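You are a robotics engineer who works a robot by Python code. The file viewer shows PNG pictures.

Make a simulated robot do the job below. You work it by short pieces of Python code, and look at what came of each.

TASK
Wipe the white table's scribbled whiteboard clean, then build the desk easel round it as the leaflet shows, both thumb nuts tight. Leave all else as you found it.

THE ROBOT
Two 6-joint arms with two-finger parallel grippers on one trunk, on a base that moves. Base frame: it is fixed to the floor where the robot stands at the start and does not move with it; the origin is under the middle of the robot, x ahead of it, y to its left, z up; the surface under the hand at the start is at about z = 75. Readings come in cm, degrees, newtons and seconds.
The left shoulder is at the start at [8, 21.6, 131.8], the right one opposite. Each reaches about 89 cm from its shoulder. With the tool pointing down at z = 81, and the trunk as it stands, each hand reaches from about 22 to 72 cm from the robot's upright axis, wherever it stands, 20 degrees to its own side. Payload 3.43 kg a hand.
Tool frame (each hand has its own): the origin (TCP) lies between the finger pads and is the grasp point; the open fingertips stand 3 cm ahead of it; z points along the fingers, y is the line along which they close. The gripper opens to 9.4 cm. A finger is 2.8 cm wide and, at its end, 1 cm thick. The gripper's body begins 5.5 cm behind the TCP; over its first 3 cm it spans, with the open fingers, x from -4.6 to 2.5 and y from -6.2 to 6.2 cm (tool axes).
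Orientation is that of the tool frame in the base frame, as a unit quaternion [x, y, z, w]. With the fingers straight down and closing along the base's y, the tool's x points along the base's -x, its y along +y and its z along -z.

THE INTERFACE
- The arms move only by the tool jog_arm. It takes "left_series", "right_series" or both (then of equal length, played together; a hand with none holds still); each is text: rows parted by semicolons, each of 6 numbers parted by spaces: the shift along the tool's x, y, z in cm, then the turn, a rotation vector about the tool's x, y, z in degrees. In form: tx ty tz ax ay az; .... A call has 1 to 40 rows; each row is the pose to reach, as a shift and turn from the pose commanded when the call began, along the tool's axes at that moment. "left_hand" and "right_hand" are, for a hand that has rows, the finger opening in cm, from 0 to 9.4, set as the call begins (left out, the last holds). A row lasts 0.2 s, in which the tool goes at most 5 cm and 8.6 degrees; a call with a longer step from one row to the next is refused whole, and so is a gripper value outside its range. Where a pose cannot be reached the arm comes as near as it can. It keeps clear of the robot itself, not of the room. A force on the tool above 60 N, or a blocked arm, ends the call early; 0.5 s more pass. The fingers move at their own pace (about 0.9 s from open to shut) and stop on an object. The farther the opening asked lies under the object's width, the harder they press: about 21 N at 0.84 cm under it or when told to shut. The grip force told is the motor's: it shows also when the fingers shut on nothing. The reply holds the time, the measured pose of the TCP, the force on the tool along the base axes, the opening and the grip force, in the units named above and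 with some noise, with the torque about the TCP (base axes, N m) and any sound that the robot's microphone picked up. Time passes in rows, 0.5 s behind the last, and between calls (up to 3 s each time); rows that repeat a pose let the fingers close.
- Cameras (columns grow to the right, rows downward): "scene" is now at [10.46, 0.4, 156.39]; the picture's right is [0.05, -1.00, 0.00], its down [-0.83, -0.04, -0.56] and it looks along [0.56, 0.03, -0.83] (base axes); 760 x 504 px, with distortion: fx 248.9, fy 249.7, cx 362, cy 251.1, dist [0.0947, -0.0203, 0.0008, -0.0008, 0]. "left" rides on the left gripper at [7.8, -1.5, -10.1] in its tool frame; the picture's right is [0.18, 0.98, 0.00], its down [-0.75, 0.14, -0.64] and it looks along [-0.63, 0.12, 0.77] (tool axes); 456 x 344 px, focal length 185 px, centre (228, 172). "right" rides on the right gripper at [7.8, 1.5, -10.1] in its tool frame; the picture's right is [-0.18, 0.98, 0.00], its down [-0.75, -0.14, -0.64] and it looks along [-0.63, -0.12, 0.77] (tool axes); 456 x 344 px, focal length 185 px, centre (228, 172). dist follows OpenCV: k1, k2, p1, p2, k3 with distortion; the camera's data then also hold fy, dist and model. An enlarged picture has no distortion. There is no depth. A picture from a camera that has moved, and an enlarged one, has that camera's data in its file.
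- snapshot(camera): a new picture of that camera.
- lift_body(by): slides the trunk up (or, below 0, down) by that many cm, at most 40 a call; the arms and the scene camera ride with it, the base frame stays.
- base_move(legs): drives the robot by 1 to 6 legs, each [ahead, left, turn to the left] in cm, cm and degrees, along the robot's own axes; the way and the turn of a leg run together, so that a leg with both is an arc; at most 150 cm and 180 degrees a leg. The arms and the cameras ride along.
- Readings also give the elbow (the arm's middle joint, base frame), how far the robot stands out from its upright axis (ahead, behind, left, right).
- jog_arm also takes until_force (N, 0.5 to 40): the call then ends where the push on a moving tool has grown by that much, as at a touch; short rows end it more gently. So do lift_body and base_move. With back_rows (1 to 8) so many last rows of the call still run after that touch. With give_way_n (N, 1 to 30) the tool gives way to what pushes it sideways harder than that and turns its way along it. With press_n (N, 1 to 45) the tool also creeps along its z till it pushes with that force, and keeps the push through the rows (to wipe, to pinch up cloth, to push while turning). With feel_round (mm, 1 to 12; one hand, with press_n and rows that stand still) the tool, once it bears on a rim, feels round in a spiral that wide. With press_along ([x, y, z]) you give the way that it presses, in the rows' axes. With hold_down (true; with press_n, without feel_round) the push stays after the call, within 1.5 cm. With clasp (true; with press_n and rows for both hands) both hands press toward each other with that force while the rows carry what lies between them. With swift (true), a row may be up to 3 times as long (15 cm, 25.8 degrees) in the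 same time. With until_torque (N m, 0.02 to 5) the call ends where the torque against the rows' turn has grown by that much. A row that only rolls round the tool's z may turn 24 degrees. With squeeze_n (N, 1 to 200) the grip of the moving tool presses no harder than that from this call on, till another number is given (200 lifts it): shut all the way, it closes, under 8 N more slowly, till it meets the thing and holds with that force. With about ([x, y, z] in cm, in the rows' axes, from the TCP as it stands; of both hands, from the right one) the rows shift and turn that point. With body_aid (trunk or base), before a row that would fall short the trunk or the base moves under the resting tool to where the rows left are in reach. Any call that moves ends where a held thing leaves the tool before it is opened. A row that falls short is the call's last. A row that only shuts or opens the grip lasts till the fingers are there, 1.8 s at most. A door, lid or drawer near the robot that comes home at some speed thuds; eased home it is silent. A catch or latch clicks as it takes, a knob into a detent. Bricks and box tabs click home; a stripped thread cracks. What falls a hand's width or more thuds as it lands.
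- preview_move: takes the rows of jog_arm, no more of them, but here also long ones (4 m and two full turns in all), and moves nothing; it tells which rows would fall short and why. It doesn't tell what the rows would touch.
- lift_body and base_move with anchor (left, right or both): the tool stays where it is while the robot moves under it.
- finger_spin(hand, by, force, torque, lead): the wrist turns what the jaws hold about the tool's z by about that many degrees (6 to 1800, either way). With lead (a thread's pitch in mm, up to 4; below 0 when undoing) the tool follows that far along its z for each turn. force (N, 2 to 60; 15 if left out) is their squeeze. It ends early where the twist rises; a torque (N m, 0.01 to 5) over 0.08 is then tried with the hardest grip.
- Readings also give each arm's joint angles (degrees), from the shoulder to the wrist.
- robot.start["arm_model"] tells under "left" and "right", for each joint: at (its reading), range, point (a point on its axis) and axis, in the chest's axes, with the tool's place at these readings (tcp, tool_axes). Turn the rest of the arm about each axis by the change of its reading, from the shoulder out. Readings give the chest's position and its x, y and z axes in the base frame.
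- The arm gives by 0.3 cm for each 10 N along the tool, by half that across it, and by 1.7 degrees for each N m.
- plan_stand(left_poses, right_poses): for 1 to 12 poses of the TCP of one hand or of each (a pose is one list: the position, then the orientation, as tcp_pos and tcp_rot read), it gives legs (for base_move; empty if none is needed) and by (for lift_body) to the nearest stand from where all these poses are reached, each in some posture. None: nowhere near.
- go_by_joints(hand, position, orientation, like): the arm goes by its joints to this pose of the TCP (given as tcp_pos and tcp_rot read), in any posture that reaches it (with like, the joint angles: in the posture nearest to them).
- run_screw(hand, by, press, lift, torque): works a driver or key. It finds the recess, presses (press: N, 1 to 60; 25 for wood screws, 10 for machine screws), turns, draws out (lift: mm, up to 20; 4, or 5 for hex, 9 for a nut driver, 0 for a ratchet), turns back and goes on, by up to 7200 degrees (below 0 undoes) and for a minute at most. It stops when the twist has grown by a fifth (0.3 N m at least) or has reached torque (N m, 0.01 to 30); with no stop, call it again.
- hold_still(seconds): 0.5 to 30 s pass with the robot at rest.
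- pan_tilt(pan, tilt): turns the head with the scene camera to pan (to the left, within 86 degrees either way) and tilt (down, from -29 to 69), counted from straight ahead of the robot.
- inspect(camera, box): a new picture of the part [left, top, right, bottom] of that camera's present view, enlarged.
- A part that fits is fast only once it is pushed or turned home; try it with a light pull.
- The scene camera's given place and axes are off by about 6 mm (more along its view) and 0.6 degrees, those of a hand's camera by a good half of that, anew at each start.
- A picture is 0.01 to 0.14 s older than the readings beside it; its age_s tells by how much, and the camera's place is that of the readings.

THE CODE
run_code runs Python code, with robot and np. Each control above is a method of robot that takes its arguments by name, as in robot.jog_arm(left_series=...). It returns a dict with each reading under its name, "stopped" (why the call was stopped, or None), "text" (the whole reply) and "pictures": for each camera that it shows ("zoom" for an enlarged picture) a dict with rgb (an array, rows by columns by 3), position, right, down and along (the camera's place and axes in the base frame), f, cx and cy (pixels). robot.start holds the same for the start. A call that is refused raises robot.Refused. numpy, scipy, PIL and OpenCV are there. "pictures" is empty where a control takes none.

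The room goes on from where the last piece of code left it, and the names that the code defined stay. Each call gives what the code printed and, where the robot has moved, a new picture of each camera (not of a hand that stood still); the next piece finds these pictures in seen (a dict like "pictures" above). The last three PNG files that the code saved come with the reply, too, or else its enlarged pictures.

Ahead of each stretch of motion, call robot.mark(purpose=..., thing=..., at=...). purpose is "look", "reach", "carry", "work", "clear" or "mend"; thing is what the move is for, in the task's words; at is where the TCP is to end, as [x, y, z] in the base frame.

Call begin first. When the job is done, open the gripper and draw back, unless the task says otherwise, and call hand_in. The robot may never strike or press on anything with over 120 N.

Request:
begin()

```text
The code runs in /workdir/runs/start0.
time: 0.0
left_tcp_pos: [46.56, 24.13, 86.03]
left_tcp_rot: [0.0, 1.0, 0.0, 0.001]
left_ft_force: [-0.4, 0.4, 0.5]
left_torque: [-0.02, -0.04, -0.02]
left_width: 9.42
left_grip_force: 0.0
left_joint angles: [3.8, 7.4, 0.0, 107.9, 0.0, -115.2, -3.8]
left_elbow: [16.36, 21.77, 96.15]
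right_tcp_pos: [47.96, -22.08, 86.13]
right_tcp_rot: [0.0, 1.0, -0.001, 0.0]
right_ft_force: [-0.7, -0.1, -0.3]
right_torque: [-0.02, 0.01, 0.0]
right_width: 9.43
right_grip_force: 0.1
right_joint angles: [0.8, 9.4, 0.0, 105.4, 0.0, -114.8, -0.8]
right_elbow: [17.51, -21.77, 96.73]
trunk travel left (down, up): [-65.0, 19.0]
robot x, y, heading: [-0.01, -0.05, 0.1]
stands out: [52.6, 33.2, 30.5, 30.4]
chest position: [0.07, 0.09, 131.82]
chest axes: [[1.0, 0.0, -0.0002], [0.0, 1.0, 0.0], [0.0002, 0.0, 1.0]]
head pan, tilt: [3.0, 55.9]
at 0 s; pictures: scene, right, left
```

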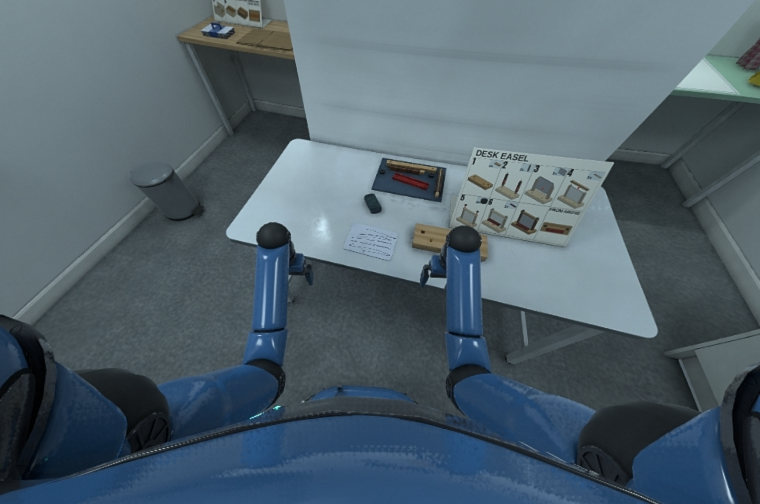

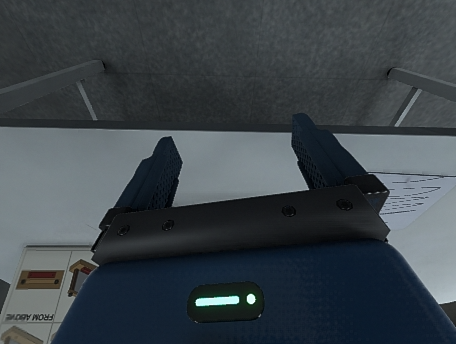

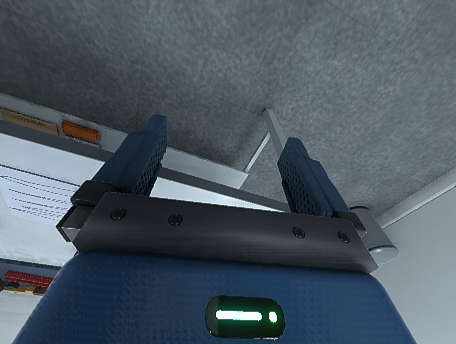

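```python
from PIL import Image
print(robot.start.keys())
print(robot.start['arm_model'])
def zoom(cam, box, name=None):
    r = robot.inspect(camera=cam, box=box)
    p = r['pictures']['zoom']
    if name: Image.fromarray(p['rgb']).save(name)
    return p
z1=zoom('scene',[445,140,620,255],'a1.png')
print(z1['rgb'].shape, {k:v for k,v in z1.items() if k!='rgb'})
z2=zoom('scene',[335,145,495,270],'a2.png')
```

```text
dict_keys(['stopped', 'text', 'time', 'left_tcp_pos', 'left_tcp_rot', 'left_ft_force', 'left_torque', 'left_width', 'left_grip_force', 'left_joint angles', 'left_elbow', 'right_tcp_pos', 'right_tcp_rot', 'right_ft_force', 'right_torque', 'right_width', 'right_grip_force', 'right_joint angles', 'right_elbow', 'trunk travel left (down, up)', 'robot x, y, heading', 'stands out', 'chest position', 'chest axes', 'head pan, tilt', 'pictures', 'arm_model'])
{'left': {'at': [3.81, 7.42, 0.0, 107.86, 0.0, -115.17, -3.81], 'range': [[-107.0, 107.0], [-66.0, 124.0], [0.0, 0.0], [2.0, 147.0], [-164.0, 164.0], [-115.0, 115.0], [-172.0, 172.0]], 'point': [[7.97, 21.56, 10.21], [7.97, 21.56, 0.02], [9.38, 21.66, -10.76], [16.31, 22.12, -35.44], [27.06, 22.83, -34.44], [46.54, 24.13, -25.22], [46.56, 24.13, -32.22]], 'axis': [[-0.0002, 0.0, 1.0], [0.0665, -0.9978, 0.0], [0.0, 0.0, 0.0], [0.0665, -0.9978, 0.0], [-0.9021, -0.0601, -0.4273], [0.0665, -0.9978, 0.0], [-0.0022, -0.0002, 1.0]], 'slides': [False, False, False, False, False, False, False], 'tcp': [46.58, 24.13, -45.72], 'tool_axes': [[-1.0, 0.0, -0.0022], [0.0, 1.0, 0.0002], [0.0022, 0.0002, -1.0]]}, 'right': {'at': [0.81, 9.4, 0.0, 105.42, 0.0, -114.82, -0.81], 'range': [[-107.0, 107.0], [-66.0, 124.0], [0.0, 0.0], [2.0, 147.0], [-164.0, 164.0], [-115.0, 115.0], [-172.0, 172.0]], 'point': [[7.97, -21.56, 10.21], [7.97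, -21.56, 0.02], [9.75, -21.59, -10.7], [17.55, -21.7, -35.13], [28.32, -21.85, -34.22], [47.92, -22.13, -25.15], [47.92, -22.13, -32.15]], 'axis': [[0.0002, 0.0, -1.0], [-0.0141, -0.9999, 0.0], [0.0, 0.0, 0.0], [-0.0141, -0.9999, 0.0], [0.9074, -0.0128, 0.42], [-0.0141, -0.9999, 0.0001], [0.0003, -0.0001, -1.0]], 'slides': [False, False, False, False, False, False, False], 'tcp': [47.93, -22.13, -45.65], 'tool_axes': [[-1.0, 0.0, -0.0003], [0.0, 1.0, -0.0001], [0.0003, -0.0001, -1.0]]}}
(505, 760, 3) {'position': array([ 10.46,   0.4 , 156.39]), 'right': array([ 0.0532, -0.9986,  0.    ]), 'down': array([-0.8269, -0.0441, -0.5606]), 'along': array([ 0.5598,  0.0298, -0.8281]), 'f': 1121.6, 'cx': -346.6, 'cy': 487.1, 'age_s': 0.11}
at 0 s; pictures: a1.png, a2.png
```

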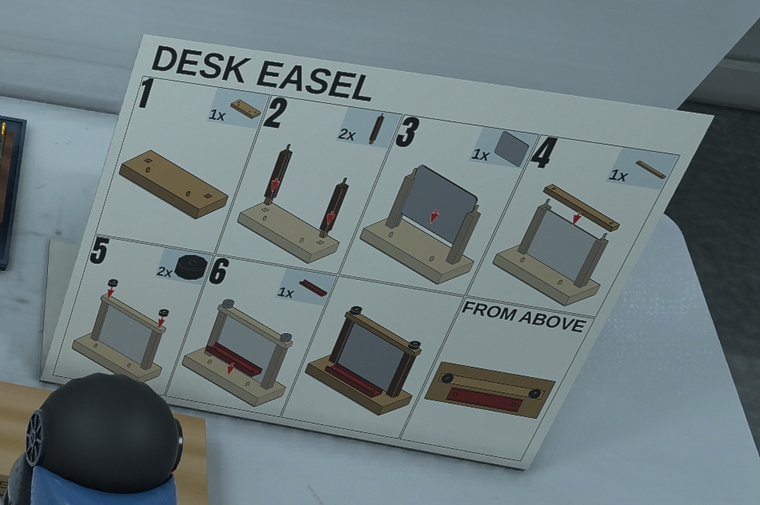

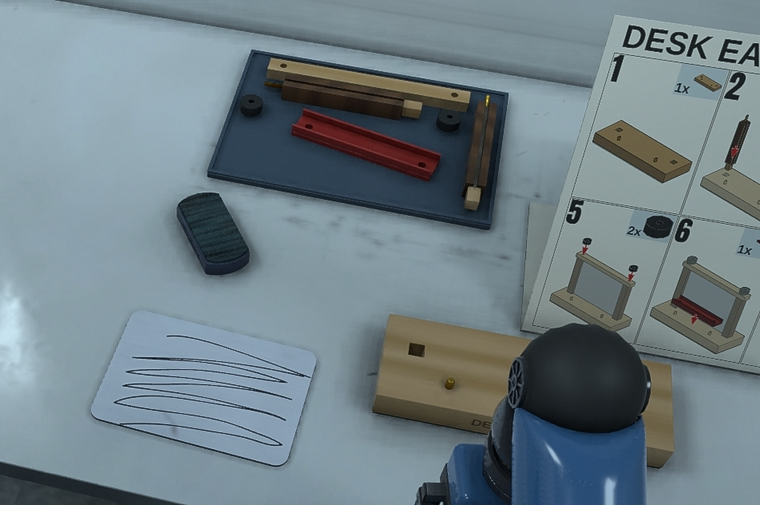

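```python
z=zoom('scene',[462,155,540,207],'a1.png')
z=zoom('scene',[520,160,600,215],'a2.png')
z=zoom('scene',[450,190,520,240],'a3.png')
```

```text
at 0 s; pictures: a1.png, a2.png, a3.png
```

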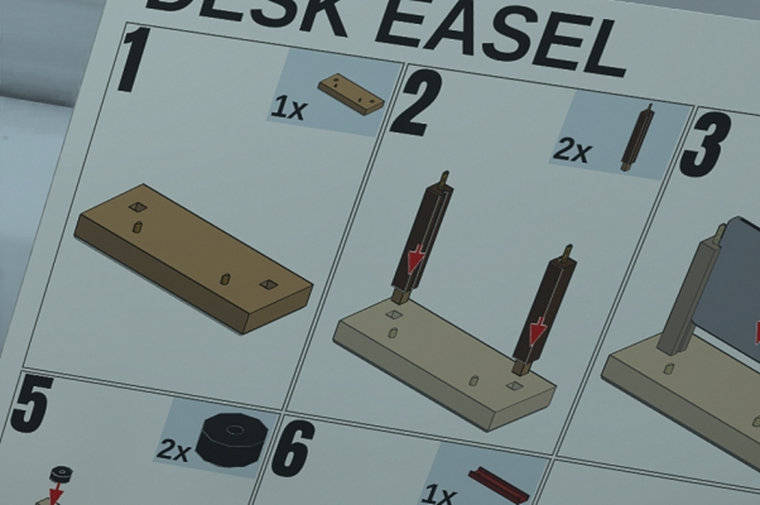

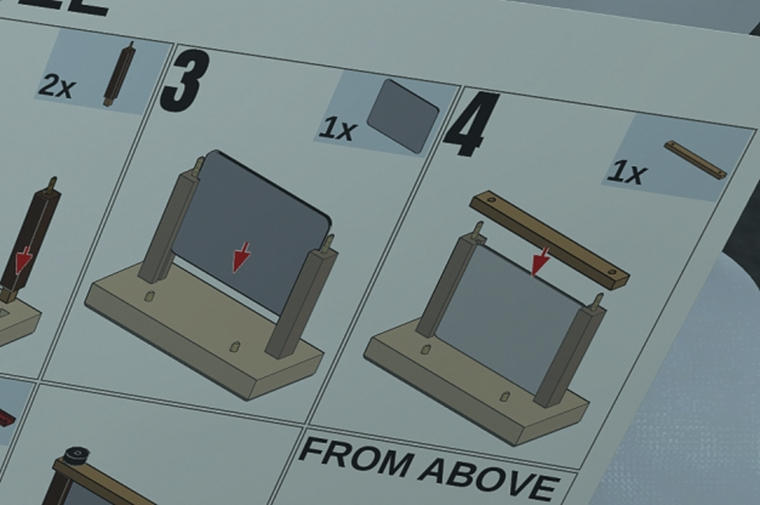

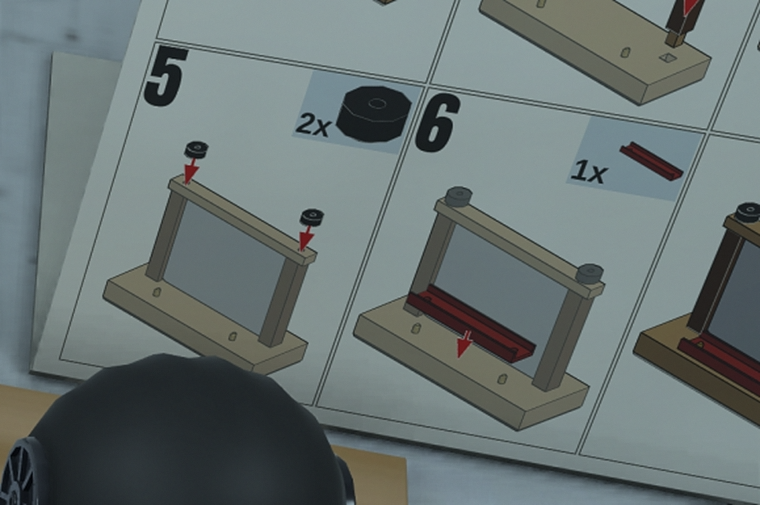

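```python
z=zoom('scene',[505,198,585,250],'a1.png')
ztray=zoom('scene',[368,152,452,207],'a2.png')
zb=zoom('scene',[330,185,430,265],'a3.png')
```

```text
at 0 s; pictures: a1.png, a2.png, a3.png
```

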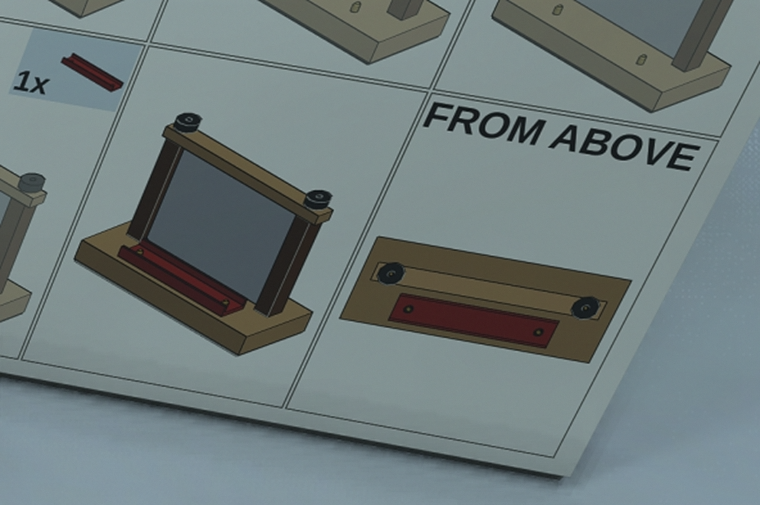

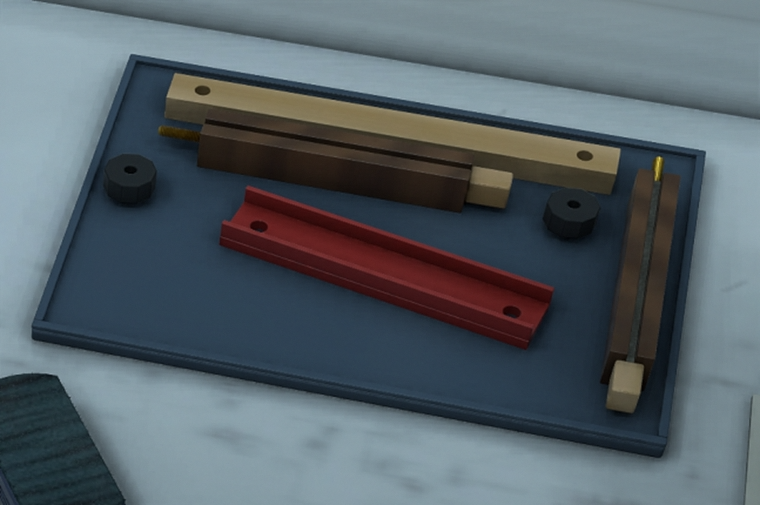

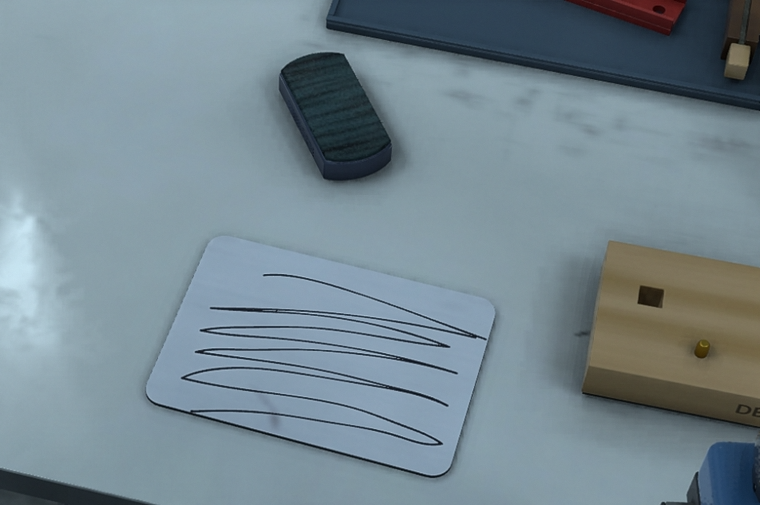

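```python
ze=zoom('scene',[355,188,391,218],'a1.png')
zb=zoom('scene',[338,218,404,266],'a2.png')
zbase=zoom('scene',[405,215,495,275],'a3.png')
```

```text
at 0 s; pictures: a1.png, a2.png, a3.png
```

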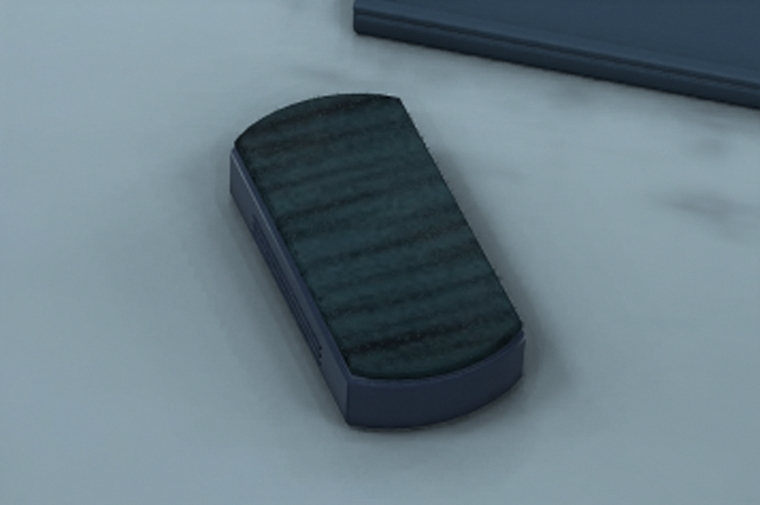

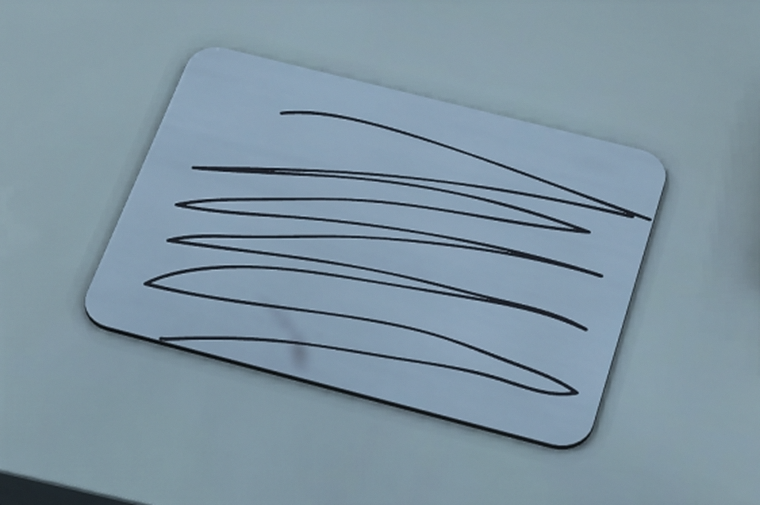

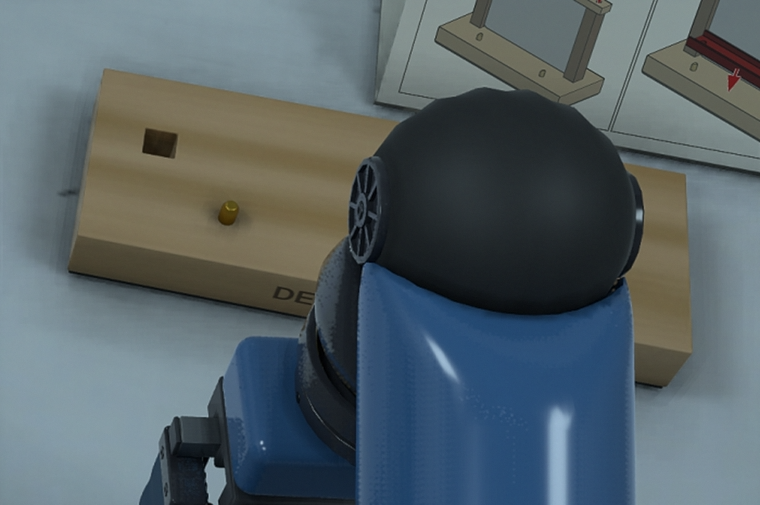

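```python
zp=zoom('scene',[415,160,457,206],'a1.png')
zq=zoom('scene',[372,154,420,186],'a2.png')
zl=zoom('left',[0,90,200,300],'a3.png')
```

```text
at 0 s; pictures: a1.png, a2.png, a3.png
```

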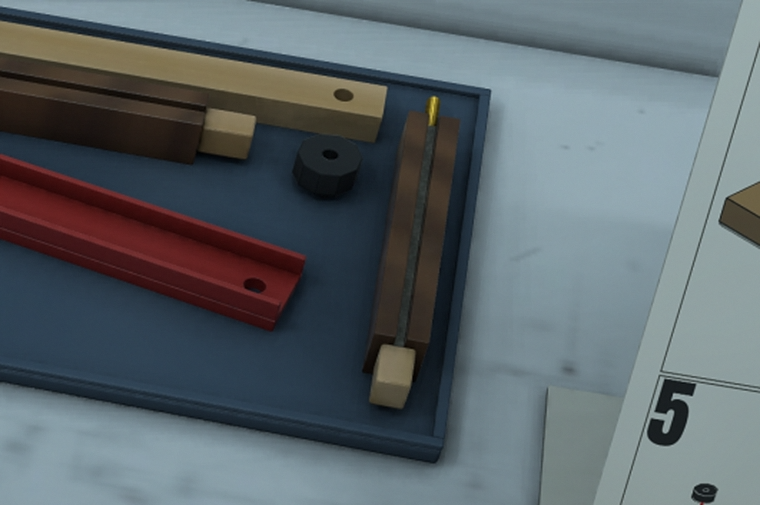

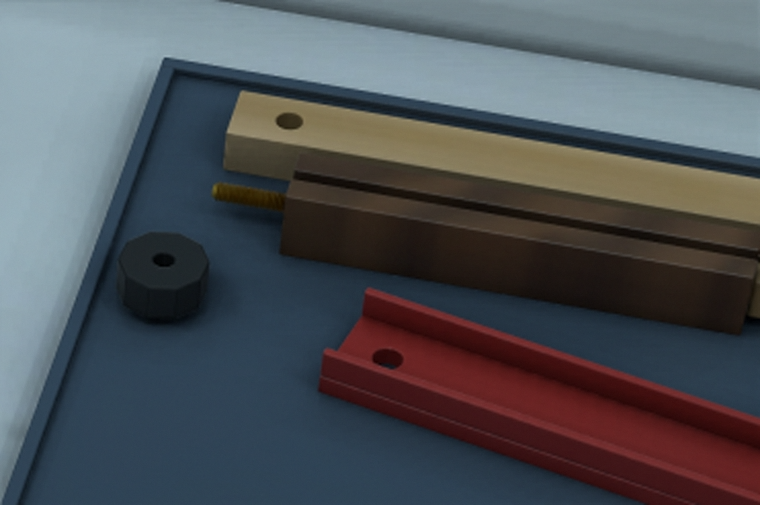

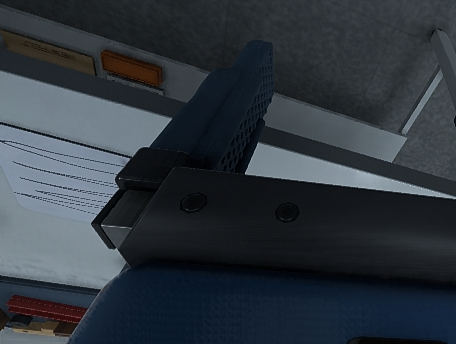

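```python
import cv2
from scipy.spatial.transform import Rotation as Rot
np.set_printoptions(precision=2, suppress=True, linewidth=150)
def ray(p,u,v):
    if 'dist' in p and p['dist'] is not None:
        K=np.array([[p['f'],0,p['cx']],[0,p.get('fy',p['f']),p['cy']],[0,0,1.]])
        x,y=cv2.undistortPoints(np.array([[[u,v]]],float),K,np.array(p['dist'],float))[0,0]
    else:
        x=(u-p['cx'])/p['f']; y=(v-p['cy'])/p['f']
    d=np.array(p['along'])+x*np.array(p['right'])+y*np.array(p['down'])
    return np.array(p['position'],float), d/np.linalg.norm(d)
def onz(p,u,v,z):
    o,d=ray(p,u,v); return o+d*(z-o[2])/d[2]
def proj(p,P):
    q=np.array(P,float)-np.array(p['position'])
    x,y,zz=q@np.array(p['right']),q@np.array(p['down']),q@np.array(p['along'])
    if 'dist' in p and p['dist'] is not None:
        K=np.array([[p['f'],0,p['cx']],[0,p.get('fy',p['f']),p['cy']],[0,0,1.]])
        return cv2.projectPoints(np.array([[x,y,zz]]),np.zeros(3),np.zeros(3),K,np.array(p['dist'],float))[0].ravel()
    return np.array([p['cx']+p['f']*x/zz,p['cy']+p['f']*y/zz])
def tri(obs):
    A=np.zeros((3,3));b=np.zeros(3);rs=[]
    for p,u,v in obs:
        o,d=ray(p,u,v);M=np.eye(3)-np.outer(d,d);A+=M;b+=M@o;rs.append((o,M))
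    X=np.linalg.solve(A,b)
    return X,[round(float(np.linalg.norm(M@(X-o))),2) for o,M in rs]
S0=robot.start['pictures']
print({k:v for k,v in S0['scene'].items() if k!='rgb'})
print({k:v for k,v in S0['right'].items() if k!='rgb'})
sc=S0['scene']
print('table', [onz(sc,*q,75) for q in [(226,237),(295,139),(657,335),(420,281),(600,190)]])
print('board', [onz(zb,*q,75.3) for q in [(198,41),(672,155),(584,452),(76,318)]])
print('eraser top', [onz(ze,*q,77.6) for q in [(235,146),(399,98),(523,327),(351,375)]])
print('eraser bottom', [onz(ze,*q,75) for q in [(231,192),(523,375),(347,424)]])
print('base bottom', [onz(zbase,*q,75) for q in [(68,272),(668,387)]])
for h in (77.5,78,78.5): print('base top',h, [onz(zbase,*q,h) for q in [(104,69),(686,174),(692,352),(76,236),(161,143)]])
print('tray', [onz(ztray,*q,76) for q in [(132,55),(706,152),(667,441),(33,323)]])
```

```text
{'position': array([ 10.46,   0.4 , 156.39]), 'right': array([ 0.05, -1.  ,  0.  ]), 'down': array([-0.83, -0.04, -0.56]), 'along': array([ 0.56,  0.03, -0.83]), 'f': 248.9, 'cx': 362.0, 'cy': 251.1, 'fy': 249.7, 'dist': array([ 0.09, -0.02,  0.  , -0.  ,  0.  ]), 'model': 'radial', 'age_s': 0.11}
{'position': array([ 40.2 , -20.67,  96.25]), 'right': array([ 0.18,  0.98, -0.  ]), 'down': array([ 0.75, -0.14,  0.64]), 'along': array([ 0.63, -0.12, -0.77]), 'f': 184.8, 'cx': 228.0, 'cy': 172.0, 'age_s': 0.107}
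table [array([69.39, 57.96, 75.  ]), array([137.55,  43.99,  75.  ]), array([ 39.98, -86.91,  75.  ]), array([ 53.55, -18.41,  75.  ]), array([103.41, -99.47,  75.  ])]
board [array([80.07,  7.65, 75.3 ]), array([ 75.21, -11.34,  75.3 ]), array([61.3 , -7.75, 75.3 ]), array([66.21, 11.24, 75.3 ])]
eraser top [array([93.02,  3.78, 77.6 ]), array([95.11, -0.59, 77.6 ]), array([86.75, -4.04, 77.6 ]), array([84.82,  0.38, 77.6 ])]
eraser bottom [array([93.95,  3.91, 75.  ]), array([87.52, -4.2 , 75.  ]), array([85.51,  0.43, 75.  ])]
base bottom [array([ 68.31, -16.33,  75.  ]), array([ 63.36, -43.16,  75.  ])]
base top 77.5 [array([ 78.78, -18.28,  77.5 ]), array([ 73.74, -45.24,  77.5 ]), array([ 63.65, -43.29,  77.5 ]), array([ 68.59, -16.31,  77.5 ]), array([ 74.3 , -20.68,  77.5 ])]
base top 78 [array([ 78.35, -18.16,  78.  ]), array([ 73.34, -44.95,  78.  ]), array([ 63.31, -43.01,  78.  ]), array([ 68.22, -16.2 ,  78.  ]), array([ 73.89, -20.55,  78.  ])]
base top 78.5 [array([ 77.91, -18.05,  78.5 ]), array([ 72.94, -44.66,  78.5 ]), array([ 62.97, -42.73,  78.5 ]), array([ 67.85, -16.1 ,  78.5 ]), array([ 73.49, -20.41,  78.5 ])]
tray [array([123.06,  -4.19,  76.  ]), array([116.19, -35.58,  76.  ]), array([ 93.83, -30.72,  76.  ]), array([100.63,   0.72,  76.  ])]
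at 0 s; pictures: none, as the robot has not moved
```

```python
zl=zoom('left',[0,80,160,200],'a1.png')
zl2=zoom('left',[160,80,320,200],'a2.png')
zs=zoom('scene',[200,230,560,470],'a3.png')
th=np.radians(-11.5); U=np.array([np.cos(th),np.sin(th),0]); V=np.array([-np.sin(th),np.cos(th),0]); Z=np.array([0,0,1.])
def uv(P): return np.array([P@U,P@V,P[2]])
L=S0['left'];R=S0['right']
for z in (0,10,20,30): print(z,[uv(onz(L,*q,z)) for q in [(0,93),(248,173),(268,110),(243,170),(80,130)]])
print([uv(onz(R,*q,0)) for q in [(103,65),(392,73),(0,95),(456,88)]])
print([uv(onz(sc,*q,0)) for q in [(510,360),(600,330),(290,303)]])
print('edge',[uv(onz(R,*q,75)) for q in [(0,127),(456,135)]],[uv(onz(L,*q,75)) for q in [(0,133),(280,210)]])
```

```text
0 [array([103.4 , -64.32,   0.  ]), array([103.99,  73.48,   0.  ]), array([60.55, 63.93,  0.  ]), array([102.87,  69.19,   0.  ]), array([111.06, -29.42,   0.  ])]
10 [array([ 96.12, -54.52,  10.  ]), array([96.65, 68.94, 10.  ]), array([57.73, 60.38, 10.  ]), array([95.65, 65.09, 10.  ]), array([102.99, -23.25,  10.  ])]
20 [array([ 88.85, -44.72,  20.  ]), array([89.32, 64.4 , 20.  ]), array([54.92, 56.84, 20.  ]), array([88.43, 61.  , 20.  ]), array([ 94.92, -17.08,  20.  ])]
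30 [array([ 81.58, -34.92,  30.  ]), array([81.98, 59.86, 30.  ]), array([52.11, 53.29, 30.  ]), array([81.21, 56.91, 30.  ]), array([ 86.85, -10.91,  30.  ])]
[array([ 61.22, -69.25,   0.  ]), array([62.25, 64.85,  0.  ]), array([  75.48, -126.75,    0.  ]), array([ 68.29, 100.17,   0.  ])]
[array([ 61.82, -70.95,   0.  ]), array([  93.76, -121.62,    0.  ]), array([60.97, 64.6 ,  0.  ])]
edge [array([ 54.48, -40.52,  75.  ]), array([54.6 , 17.18, 75.  ])] [array([54.79,  7.45, 75.  ]), array([54.69, 48.65, 75.  ])]
at 0 s; pictures: a1.png, a2.png, a3.png
```

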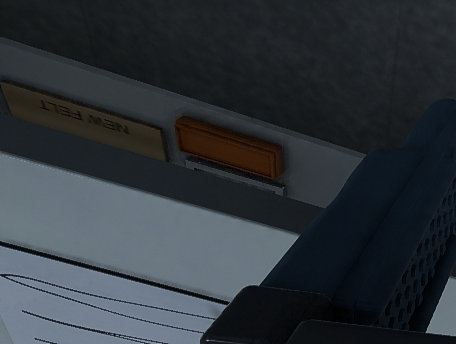

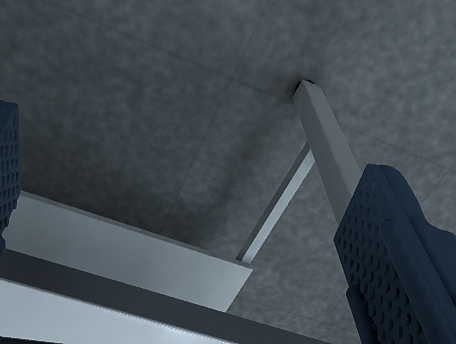

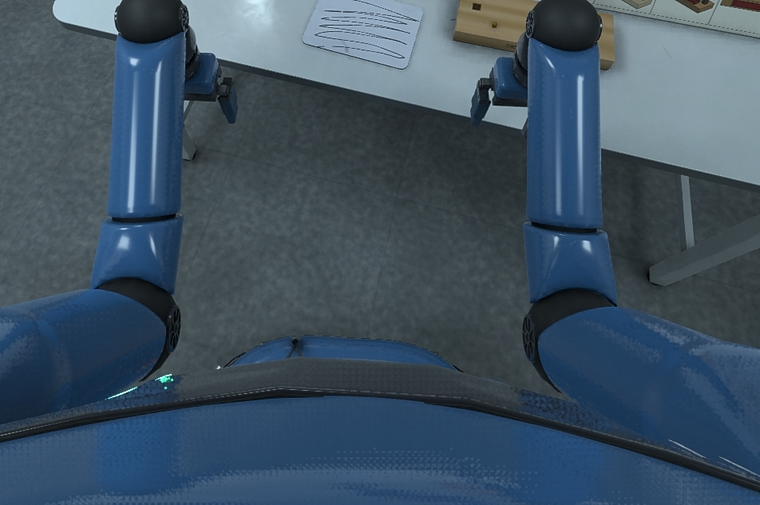

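```python
p=zoom('left',[0,100,76,157]); Image.fromarray(p['rgb'][::-1,::-1]).resize((912,688),Image.LANCZOS).save('a1.png')
p=zoom('left',[50,108,116,158]); im=np.clip(p['rgb'][::-1,::-1].astype(float)*2.2,0,255).astype(np.uint8); Image.fromarray(im).resize((912,688),Image.LANCZOS).save('a2.png')
p=zoom('scene',[360,190,386,216]); im=np.clip(p['rgb'].astype(float)*2.0,0,255).astype(np.uint8); Image.fromarray(im).save('a3.png')
```

```text
at 0 s; pictures: a1.png, a2.png, a3.png
```

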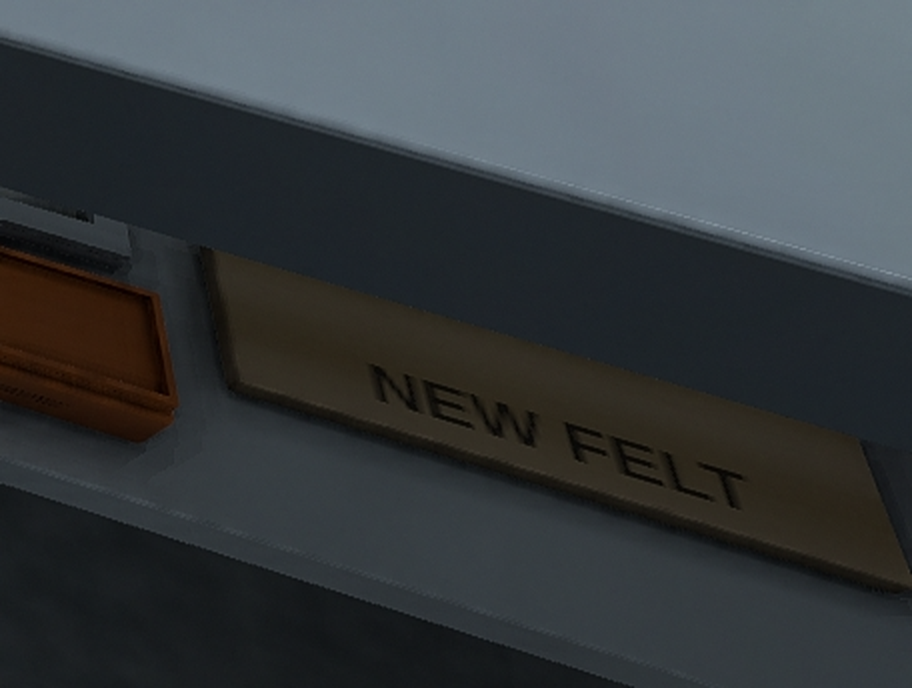

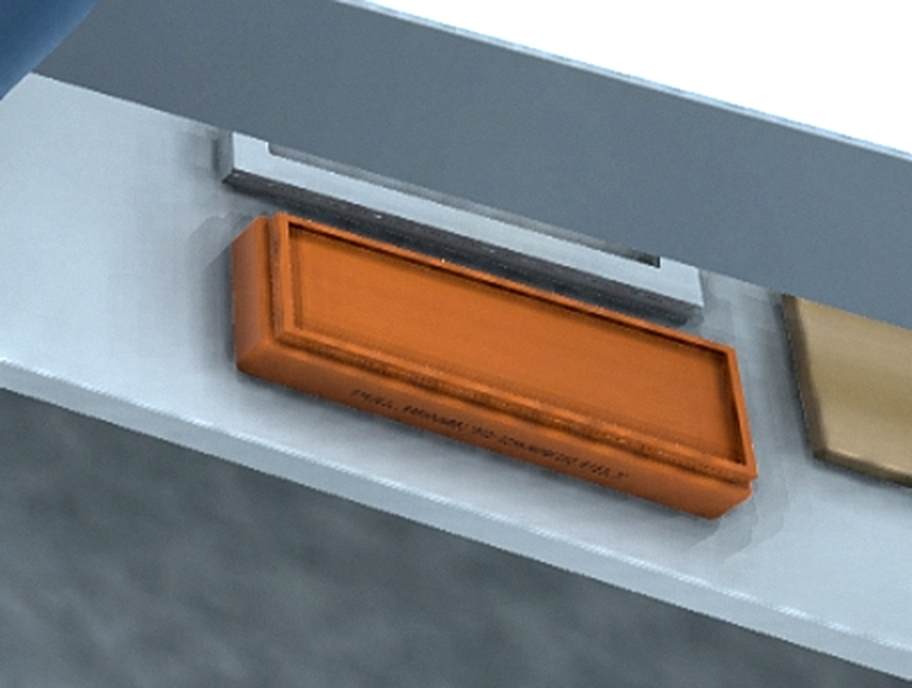

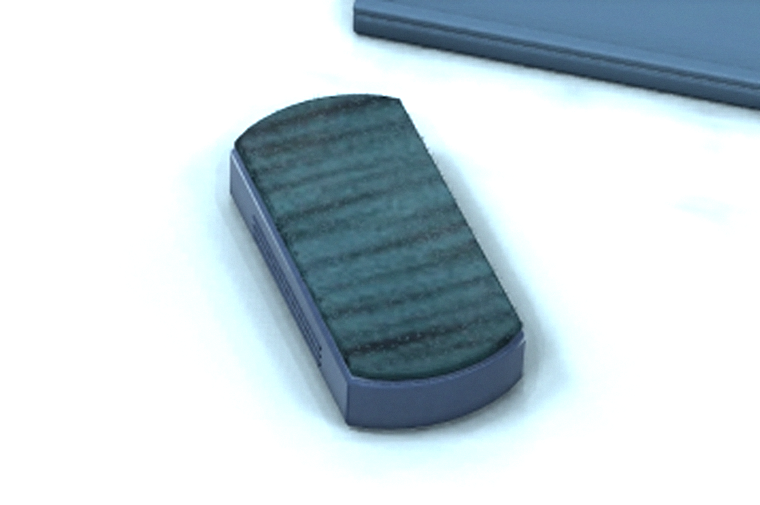

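```python
AM=robot.start['arm_model']
JI=[0,1,3,4,5,6]
def fk_all(hand,q):
    m=AM[hand]; Rm=np.eye(3); t=np.zeros(3); pts=[]
    for i in range(7):
        p=np.array(m['point'][i]); a=np.array(m['axis'][i])
        pts.append(Rm@p+t)
        if np.linalg.norm(a)<.5: continue
        Ri=Rot.from_rotvec(a/np.linalg.norm(a)*np.radians(q[i]-m['at'][i])).as_matrix()
        t=t+Rm@(p-Ri@p); Rm=Rm@Ri
    T=np.array(m['tool_axes']).T
    return Rm@np.array(m['tcp'])+t, Rm@T, pts
def rv(a,deg): 
    a=np.array(a,float); return Rot.from_rotvec(a/np.linalg.norm(a)*np.radians(deg)).as_matrix()
def mk(zdir,xdir):
    z=np.array(zdir,float);z/=np.linalg.norm(z);x=np.array(xdir,float);x=x-z*(x@z);x/=np.linalg.norm(x)
    return np.stack([x,np.cross(z,x),z],1)
def quat(Rm): return [float(a) for a in Rot.from_matrix(Rm).as_quat()]
Rdown=mk([0,0,-1],[-1,0,0])
for u_ in (100,108,113,118,122):
    P=u_*U+5*V+79*Z
    for h in ('left','right'):
        try:
            r=robot.plan_stand(**{h+'_poses':[[float(a) for a in P]+quat(mk(-Z,-U))]})
            print(u_,h,r['text'])
        except Exception as e: print(u_,h,e)
```

```text
100 left legs: [[37.5, -22.5, 0.0], [0.0, 0.0, -15.0]]
by: -10.0
100 right legs: [[45.0, 15.0, 0.0]]
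by: -10.0
108 left legs: [[37.5, -7.5, 0.0], [0.0, 0.0, -60.0]]
by: -10.0
108 right legs: [[37.5, 0.0, 0.0], [0.0, 0.0, 30.0]]
by: -10.0
113 left legs: [[37.5, -7.5, 0.0], [0.0, 0.0, -60.0]]
by: -10.0
113 right legs: [[37.5, -15.0, 0.0], [0.0, 0.0, 60.0]]
by: -10.0
118 left legs: [[37.5, 0.0, 0.0], [0.0, 0.0, -60.0]]
by: -20.0
118 right legs: [[37.5, 0.0, 0.0], [0.0, 0.0, 30.0]]
by: -20.0
122 left legs: [[37.5, -7.5, 0.0], [0.0, 0.0, -60.0]]
by: -20.0
122 right legs: [[37.5, -15.0, 0.0], [0.0, 0.0, 60.0]]
by: -20.0
at 0 s; pictures: scene
```

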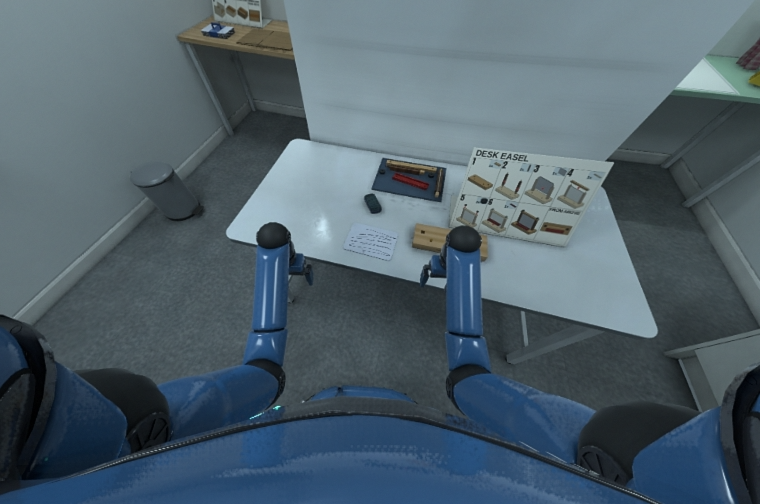

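```python
lib = r'''
import numpy as np, cv2
from scipy.spatial.transform import Rotation as Rot, Slerp
L1=36.41; L2=31.97; LT=20.5
LIM=np.array([[-107,107],[-66,124],[0,0],[2,147],[-164,164],[-115,115],[-172,172]],float)
def Rz(d): return rv([0,0,1],d)
def ik(hand,P,Rm,stand):
    """stand=(x,y,heading,chest z) -> list of (q, margin, elbow, wrist)"""
    B=Rz(stand[2]); o=np.array([stand[0],stand[1],stand[3]])
    p=B.T@(np.array(P)-o); Rc=B.T@Rm
    s=1 if hand=='left' else -1
    S=np.array([7.97,21.56*s,0.02]); W=p-LT*Rc[:,2]; d=W-S
    out=[]
    for flip in (0,1):
        yaw=np.degrees(np.arctan2(d[1],d[0])); r=np.hypot(d[0],d[1])
        if flip: yaw=(yaw+360)%360-180; r=-r
        D=np.hypot(r,d[2]); c=(D*D-L1*L1-L2*L2)/(2*L1*L2)
        if abs(c)>1: return []
        b=np.arccos(c); f1=np.arctan2(r,-d[2])-np.arctan2(L2*np.sin(b),L1+L2*np.cos(b))
        q1=np.degrees(f1)-5.85; q3=np.degrees(b)+12.53
        F=Rz(yaw)@rv([0,-1,0],q1+q3)@np.diag([-1.,1,-1])
        M=F.T@Rc
        be=np.degrees(np.arccos(np.clip(M[2,2],-1,1))); a=np.degrees(np.arctan2(M[1,2],M[0,2])); g=np.degrees(np.arctan2(M[2,1],-M[2,0]))
        for (a_,b_,g_) in ((a,be,g),((a+360)%360-180,-be,(g+360)%360-180)):
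            q=np.array([s*yaw,q1,0,q3,-s*a_,-b_,-s*g_])
            m=np.minimum(q-LIM[:,0],LIM[:,1]-q); m[2]=999; m[3]=min(m[3],q3-12.53)
            E=S+Rz(yaw)@np.array([L1*np.sin(f1),0,-L1*np.cos(f1)])
            out.append((q,float(m.min()),B@E+o,B@W+o))
    return out
def ikn(hand,P,Rm,stand,q0=None):
    s=ik(hand,P,Rm,stand)
    if not s: return None
    if q0 is None: return max(s,key=lambda t:t[1]-0.001*abs(t[0][4]))
    return min(s,key=lambda t:np.abs(t[0]-q0).sum())
def ang(A,B): return np.degrees(Rot.from_matrix(A.T@B).magnitude())
def lerp(a,b,t):
    return (a[0]+(b[0]-a[0])*t, a[1]@Rot.from_rotvec(Rot.from_matrix(a[1].T@b[1]).as_rotvec()*t).as_matrix())
def dense(wps,blend=4.0,n=40):
    """wps: list of (p,R[,blend cm]); corners rounded"""
    W=[(np.array(w[0],float),w[1]) for w in wps]; out=[W[0]]; cur=W[0]
    for i in range(1,len(W)):
        if i==len(W)-1:
            out+=[lerp(cur,W[i],t) for t in np.linspace(0,1,n)[1:]]; break
        bl=wps[i][2] if len(wps[i])>2 else blend
        la=max(np.linalg.norm(W[i][0]-W[i-1][0]),ang(W[i][1],W[i-1][1])*.2,1e-6); lb=max(np.linalg.norm(W[i][0]-W[i+1][0]),ang(W[i][1],W[i+1][1])*.2,1e-6)
        A=lerp(W[i],W[i-1],min(.5,bl/la)); Bq=lerp(W[i],W[i+1],min(.5,bl/lb))
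        out+=[lerp(cur,A,t) for t in np.linspace(0,1,n)[1:]]
        out+=[lerp(lerp(A,W[i],t),lerp(W[i],Bq,t),t) for t in np.linspace(0,1,n//2)[1:]]
        cur=Bq
    return out
def cost(D,v,w):
    return np.concatenate([[0],np.cumsum([max(np.linalg.norm(D[i+1][0]-D[i][0])/v,ang(D[i][1],D[i+1][1])/w,1e-9) for i in range(len(D)-1)])])
def profile(N,e0=2,e1=3):
    w=np.ones(N)
    for i in range(N): w[i]=min(1,(i+1)/(e0+1),(N-i)/(e1+1))
    return np.cumsum(w)/w.sum(), w.sum()
def nrows(c,e0,e1):
    N=1
    while profile(N,e0,e1)[1]<c: N+=1
    return N
def sample(D,c,fr):
    out=[]
    for f in fr:
        s=f*c[-1]; i=int(min(max(np.searchsorted(c,s)-1,0),len(c)-2)); out.append(lerp(D[i],D[i+1],float(np.clip((s-c[i])/(c[i+1]-c[i]),0,1))))
    return out
class G: pass
g=G(); g.st=None; g.cmd={}; g.log=[]
def meas(h,st=None):
    st=st or g.st
    return (np.array(st[h+'_tcp_pos'],float),Rot.from_quat(st[h+'_tcp_rot']).as_matrix())
def stand_now():
    c=g.st['chest position']; ax=np.array(g.st['chest axes'])
    return (c[0],c[1],np.degrees(np.arctan2(ax[0][1],ax[0][0])),c[2])
def upd(r,resync=()):
    g.st=r; g.log.append({k:v for k,v in r.items() if k!='pictures'})
    for h in resync: g.cmd[h]=meas(h)
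    return r
def rows_txt(c0,poses):
    rows=[]
    for p,Rm in poses:
        t=c0[1].T@(p-c0[0]); a=np.degrees(Rot.from_matrix(c0[1].T@Rm).as_rotvec())
        rows.append(' '.join('%.3f'%x for x in list(t)+list(a)))
    return '; '.join(rows)
def plan(v=4.4,w=7.8,e0=2,e1=3,blend=4.0,**hands):
    Ds={h:dense([g.cmd[h]]+list(wp),blend) for h,wp in hands.items()}
    cs={h:cost(D,v,w) for h,D in Ds.items()}
    N=max(nrows(c[-1],e0,e1) for c in cs.values())
    fr=profile(N,e0,e1)[0]
    return {h:sample(Ds[h],cs[h],fr) for h in Ds}
def check(pl,stand=None,q0=None,verbose=True):
    stand=stand or stand_now(); res={}
    for h,ps in pl.items():
        q=np.array(g.st[h+'_joint angles']) if q0 is None else q0[h]; mm=999; jump=0; ez=999; wi=0
        for i,(p,Rm) in enumerate(ps):
            s=ikn(h,p,Rm,stand,q)
            if s is None: print(h,'row',i,'out of reach'); mm=-999; continue
            jump=max(jump,np.abs(s[0]-q).max()); q=s[0]; ez=min(ez,s[2][2])
            if s[1]<mm: mm=s[1]; wi=i
        res[h]=q
        if verbose: print(h,len(ps),'rows; margin %.1f at row %d; jump %.1f; elbow z min %.1f; end q'%(mm,wi,jump,ez),q.round(0))
    return res
def preview(pl):
    r=robot.preview_move(**{h+'_series':rows_txt(g.cmd[h],ps[:40]) for h,ps in pl.items()}); print(r['text'])
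def show(r,hs=('left','right')):
    print('t=%.1f stopped:'%r['time'],r['stopped'])
    for h in hs:
        p,Rm=meas(h,r)
        print(' ',h,'uv',uv(p),'err',p-g.cmd[h][0],'%.2f deg'%ang(Rm,g.cmd[h][1]),'F',np.array(r[h+'_ft_force']),'T',np.array(r[h+'_torque']),'w',r[h+'_width'],'gf',r[h+'_grip_force'])
    known=('time','left_','right_','trunk travel','robot x','stands out','chest','head pan')
    for l in r['text'].split('\n'):
        if not l.startswith(known): print('  >',l)
def run(pl,quiet=False,**kw):
    N=len(next(iter(pl.values()))); i=0
    while i<N:
        n=N-i if N-i<=40 else (N-i+1)//2 if N-i<=80 else 40
        a={h+'_series':rows_txt(g.cmd[h],ps[i:i+n]) for h,ps in pl.items()}
        r=upd(robot.jog_arm(**a,**kw))
        for h,ps in pl.items():
            if r['stopped'] or 'press_n' in kw or 'give_way_n' in kw or 'body_aid' in kw: g.cmd[h]=meas(h)
            else:
                g.cmd[h]=ps[i+n-1]
                m=meas(h)
                if np.linalg.norm(m[0]-g.cmd[h][0])>1.2 or ang(m[1],g.cmd[h][1])>3: print('!! fell short',h,m[0]-g.cmd[h][0],ang(m[1],g.cmd[h][1]))
        i+=n
        if r['stopped']: break
    if not quiet: show(r,list(pl))
    return r
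def sync(*hs):
    for h in hs or ('left','right'): g.cmd[h]=meas(h)
def grip(h,wd,n=1,**kw):
    return run({h:[g.cmd[h]]*n},**{h+'_hand':wd},**kw)
def T(u,v,z): return u*U+v*V+z*Z
def mark(purpose,thing,at): robot.mark(purpose=purpose,thing=thing,at=[round(float(a),1) for a in at])
def drive_legs(x,y,hd):
    x0,y0,h0=g.st['robot x, y, heading']
    d=Rz(h0).T@np.array([x-x0,y-y0,0]); dh=hd-h0
    return d,dh
'''
open('lib.py','w').write(lib); exec(lib)
upd(robot.start,('left','right'))
for h in ('left','right'):
    print(ikn(h,*meas(h),stand_now(),np.array(g.st[h+'_joint angles'])))
    for k in range(3):
        q=np.array([np.random.uniform(-60,60),np.random.uniform(0,60),0,np.random.uniform(30,120),np.random.uniform(-120,120),np.random.uniform(-100,100),np.random.uniform(-150,150)])
        p,Rm,_=fk_all(h,q); print(q, ikn(h,p,Rm,(0,0,0,0),q)[0]-q)
```

```text
(array([   3.69,    7.24,    0.  ,  107.96,    0.01, -115.08,   -3.68]), -0.08468072015375583, array([16.27, 22.18, 96.38]), array([ 46.52,  24.13, 106.53]))
[   8.82   14.29    0.     91.78   51.16   54.52 -122.92] [ 0.   -0.    0.   -0.   -0.01  0.01  0.02]
[  30.33   41.38    0.     44.79   42.73  -71.16 -135.34] [ 0.    0.09  0.   -0.16  0.02  0.07 -0.06]
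[-16.94  45.97   0.    34.18 -84.48 -15.04 -61.03] [ 0.01  0.09  0.   -0.14 -0.27  0.02  0.27]
(array([   0.82,    9.33,    0.  ,  105.44,   -0.13, -114.77,   -0.87]), 0.22746191755830125, array([ 17.57, -21.61,  96.7 ]), array([ 47.96, -22.04, 106.63]))
[  1.53  33.68   0.    49.19  12.25  33.62 -78.19] [-0.    0.05  0.   -0.07 -0.02  0.04  0.02]
[   9.47   34.09    0.     72.24   23.11  -62.12 -140.8 ] [-0.    0.01  0.   -0.01  0.    0.01 -0.01]
[ 54.93  18.77   0.    75.98  64.27 -67.96 -25.99] [-0.01  0.01  0.   -0.01  0.01  0.01 -0.  ]
at 0 s; pictures: none, as the robot has not moved
```

```python
def P_(p,pts,z): 
    for q in pts: print('   ',q,uv(onz(p,*q,z)))
print('postA top');P_(ztray,[(201,136),(470,181),(208,108),(474,150)],77.8)
print('postA bottom');P_(ztray,[(197,166),(462,210)],75.4)
print('postA stud tip / tenon');P_(ztray,[(160,131),(510,190)],76.6)
print('postB top');P_(ztray,[(636,170),(679,175),(654,357),(607,350)],77.8)
print('postB bottom');P_(ztray,[(600,383)],75.4)
print('postB stud tip / tenon');P_(ztray,[(659,159),(622,402)],76.6)
print('bar top');P_(ztray,[(174,73),(620,149),(615,174),(166,97),(202,91),(585,156)],76.8)
print('nuts');P_(ztray,[(130,170),(573,204)],77.0)
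print('ledge');P_(ztray,[(258,227),(512,312)],75.9);P_(ztray,[(246,187),(552,288),(531,326),(221,222)],77)
print('tray');P_(ztray,[(132,55),(706,152),(667,441),(33,323)],76)
print('base');P_(zbase,[(104,69),(686,174),(692,352),(76,236),(161,143),(228,220)],77.8)
print('board');P_(zb,[(198,41),(672,155),(584,452),(76,318)],75.3)
print('leaflet');P_(z1,[(40,380),(525,470),(50,241)],75.2)
for z in (95,100,105): P_(z1,[(144,34),(713,115)],z)
```

```text
postA top
    (201, 136) [113.    14.99  77.8 ]
    (470, 181) [112.92   0.52  77.8 ]
    (208, 108) [115.43  15.07  77.8 ]
    (474, 150) [115.52   0.63  77.8 ]
postA bottom
    (197, 166) [113.56  15.09  75.4 ]
    (462, 210) [113.56   0.57  75.4 ]
postA stud tip / tenon
    (160, 131) [114.43  17.43  76.6 ]
    (510, 190) [114.29  -1.67  76.6 ]
postB top
    (636, 170) [116.03  -7.89  77.8 ]
    (679, 175) [116.19 -10.13  77.8 ]
    (654, 357) [101.83 -10.    77.8 ]
    (607, 350) [101.75  -7.7   77.8 ]
postB bottom
    (600, 383) [102.03  -7.89  75.4 ]
postB stud tip / tenon
    (659, 159) [118.89  -9.18  76.6 ]
    (622, 402) [99.59 -8.92 76.6 ]
bar top
    (174, 73) [119.33  17.65  76.8 ]
    (620, 149) [118.93  -7.04  76.8 ]
    (615, 174) [116.76  -6.96  76.8 ]
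    (166, 97) [117.13  17.66  76.8 ]
    (202, 91) [118.15  15.83  76.8 ]
    (585, 156) [117.86  -5.26  76.8 ]
nuts
    (130, 170) [110.29  18.26  77.  ]
    (573, 204) [113.47  -5.01  77.  ]
ledge
    (258, 227) [108.82  10.91  75.9 ]
    (512, 312) [105.58  -2.94  75.9 ]
    (246, 187) [110.48  11.99  77.  ]
    (552, 288) [106.6   -4.64  77.  ]
    (531, 326) [103.48  -3.91  77.  ]
    (221, 222) [107.37  12.75  77.  ]
tray
    (132, 55) [121.43  20.43  76.  ]
    (706, 152) [120.95 -11.7   76.  ]
    (667, 441) [ 98.07 -11.4   76.  ]
    (33, 323) [98.46 20.76 76.  ]
base
    (104, 69) [80.57 -2.19 77.8 ]
    (686, 174) [ 81.01 -29.51  77.8 ]
    (692, 352) [ 70.77 -29.61  77.8 ]
    (76, 236) [70.23 -2.29 77.8 ]
    (161, 143) [76.68 -5.42 77.8 ]
    (228, 220) [72.91 -8.96 77.8 ]
board
    (198, 41) [76.94 23.46 75.3 ]
    (672, 155) [75.96  3.88 75.3 ]
    (584, 452) [61.61  4.63 75.3 ]
    (76, 318) [62.64 24.22 75.3 ]
leaflet
    (40, 380) [ 84.15 -15.65  75.2 ]
    (525, 470) [ 84.48 -57.78  75.2 ]
    (50, 241) [103.13 -15.46  75.2 ]
    (144, 34) [109.79 -17.78  95.  ]
    (713, 115) [110.16 -64.89  95.  ]
    (144, 34) [101.68 -16.13 100.  ]
    (713, 115) [102.02 -59.4  100.  ]
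    (144, 34) [ 93.56 -14.48 105.  ]
    (713, 115) [ 93.87 -53.91 105.  ]
at 0 s; pictures: none, as the robot has not moved
```

```python
def drive(u,v,yaw,**kw):
    P=T(u,v,0); d,dh=drive_legs(P[0],P[1],-11.5+yaw); t=np.radians(dh)
    A=np.eye(2) if abs(t)<1e-4 else np.array([[np.sin(t),-(1-np.cos(t))],[1-np.cos(t),np.sin(t)]])/t
    a=np.linalg.solve(A,d[:2]); leg=[round(float(a[0]),2),round(float(a[1]),2),round(float(dh),2)]
    r=upd(robot.base_move(legs=[leg],**kw),('left','right'))
    x,y,h=r['robot x, y, heading']; print('leg',leg,'-> uv',uv(np.array([x,y,0])),'yaw',h+11.5,'chest',r['chest position']); show(r)
    return r
def stand_uv(u,v,yaw,z): P=T(u,v,0); return (P[0],P[1],-11.5+yaw,z)
mark('reach','eraser',T(73.5,38,86))
r=drive(27,14,0)
print(r['pictures'].keys())
```

```text
leg [28.33, 11.27, -11.6] -> uv [26.59 13.7   0.  ] yaw -0.5 chest [28.45, 8.0, 131.8]
t=3.1 stopped: None
  left uv [73.09 37.33 86.06] err [0. 0. 0.] 0.00 deg F [ 0.1 -0.3 -1. ] T [-0.01  0.03  0.  ] w 9.42 gf 0.1
  right uv [74.14 -8.87 86.15] err [0. 0. 0.] 0.00 deg F [ 0.6 -0.2 -0.1] T [0.02 0.   0.02] w 9.43 gf 0.1
dict_keys([])
at 3 s; pictures: scene, right, left
```

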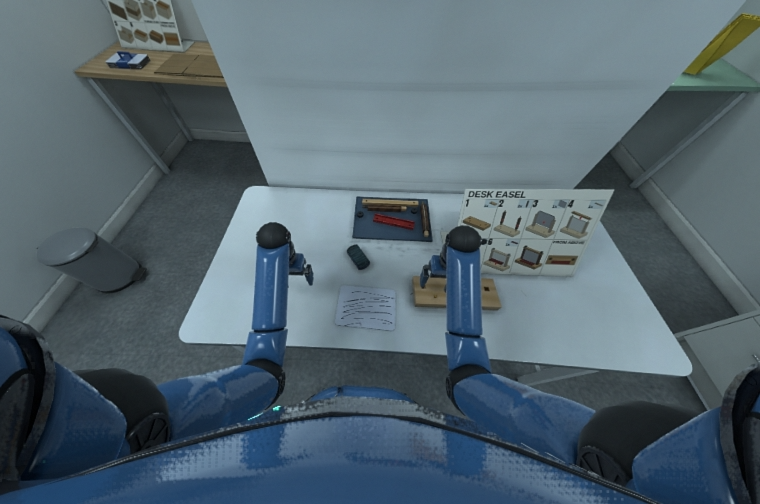

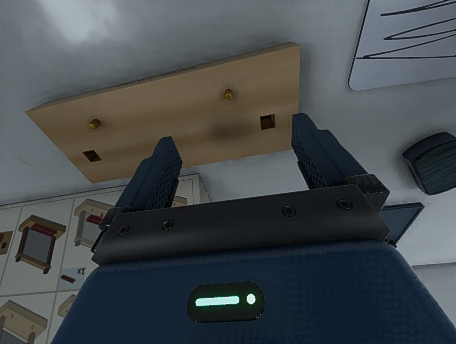

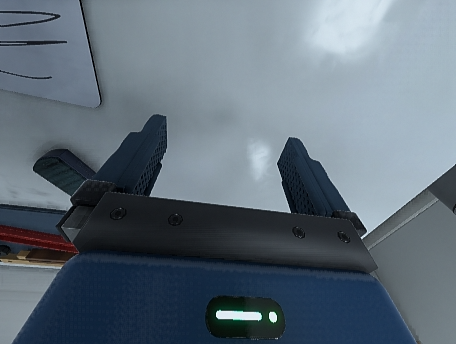

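```python
PIC={}
def zoom(cam, box, name=None, key=None, gain=1.0):
    p=robot.inspect(camera=cam, box=[int(round(b)) for b in box])['pictures']['zoom']; p['cam']=cam
    if name: Image.fromarray(np.clip(p['rgb']*float(gain),0,255).astype(np.uint8)).save(name)
    if key: PIC[key]=p
    return p
for k,p in dict(s0base=zbase,s0board=zb,s0er=ze,s0tray=ztray,s0leaf=z1,s0pB=zp,s0pA=zq).items(): p['cam']='scene'; PIC[k]=p
for c in S0: S0[c]['cam']=c; PIC['0'+c]=S0[c]
for c in seen: seen[c]['cam']=c; PIC['1'+c]=seen[c]
zoom('scene',[405,255,510,325],'a1.png','s1base',1.3)
zoom('right',[200,30,320,160],'a2.png','r1a',1.5)
zoom('right',[15,85,145,195],'a3.png','r1b',1.5)
for k in ('s1base','r1a','r1b'): print(PIC[k]['rgb'].shape,PIC[k]['f'])
```

```text
(505, 760, 3) 1815.7
(344, 456, 3) 488.9
(344, 456, 3) 577.8
at 3 s; pictures: a1.png, a2.png, a3.png
```

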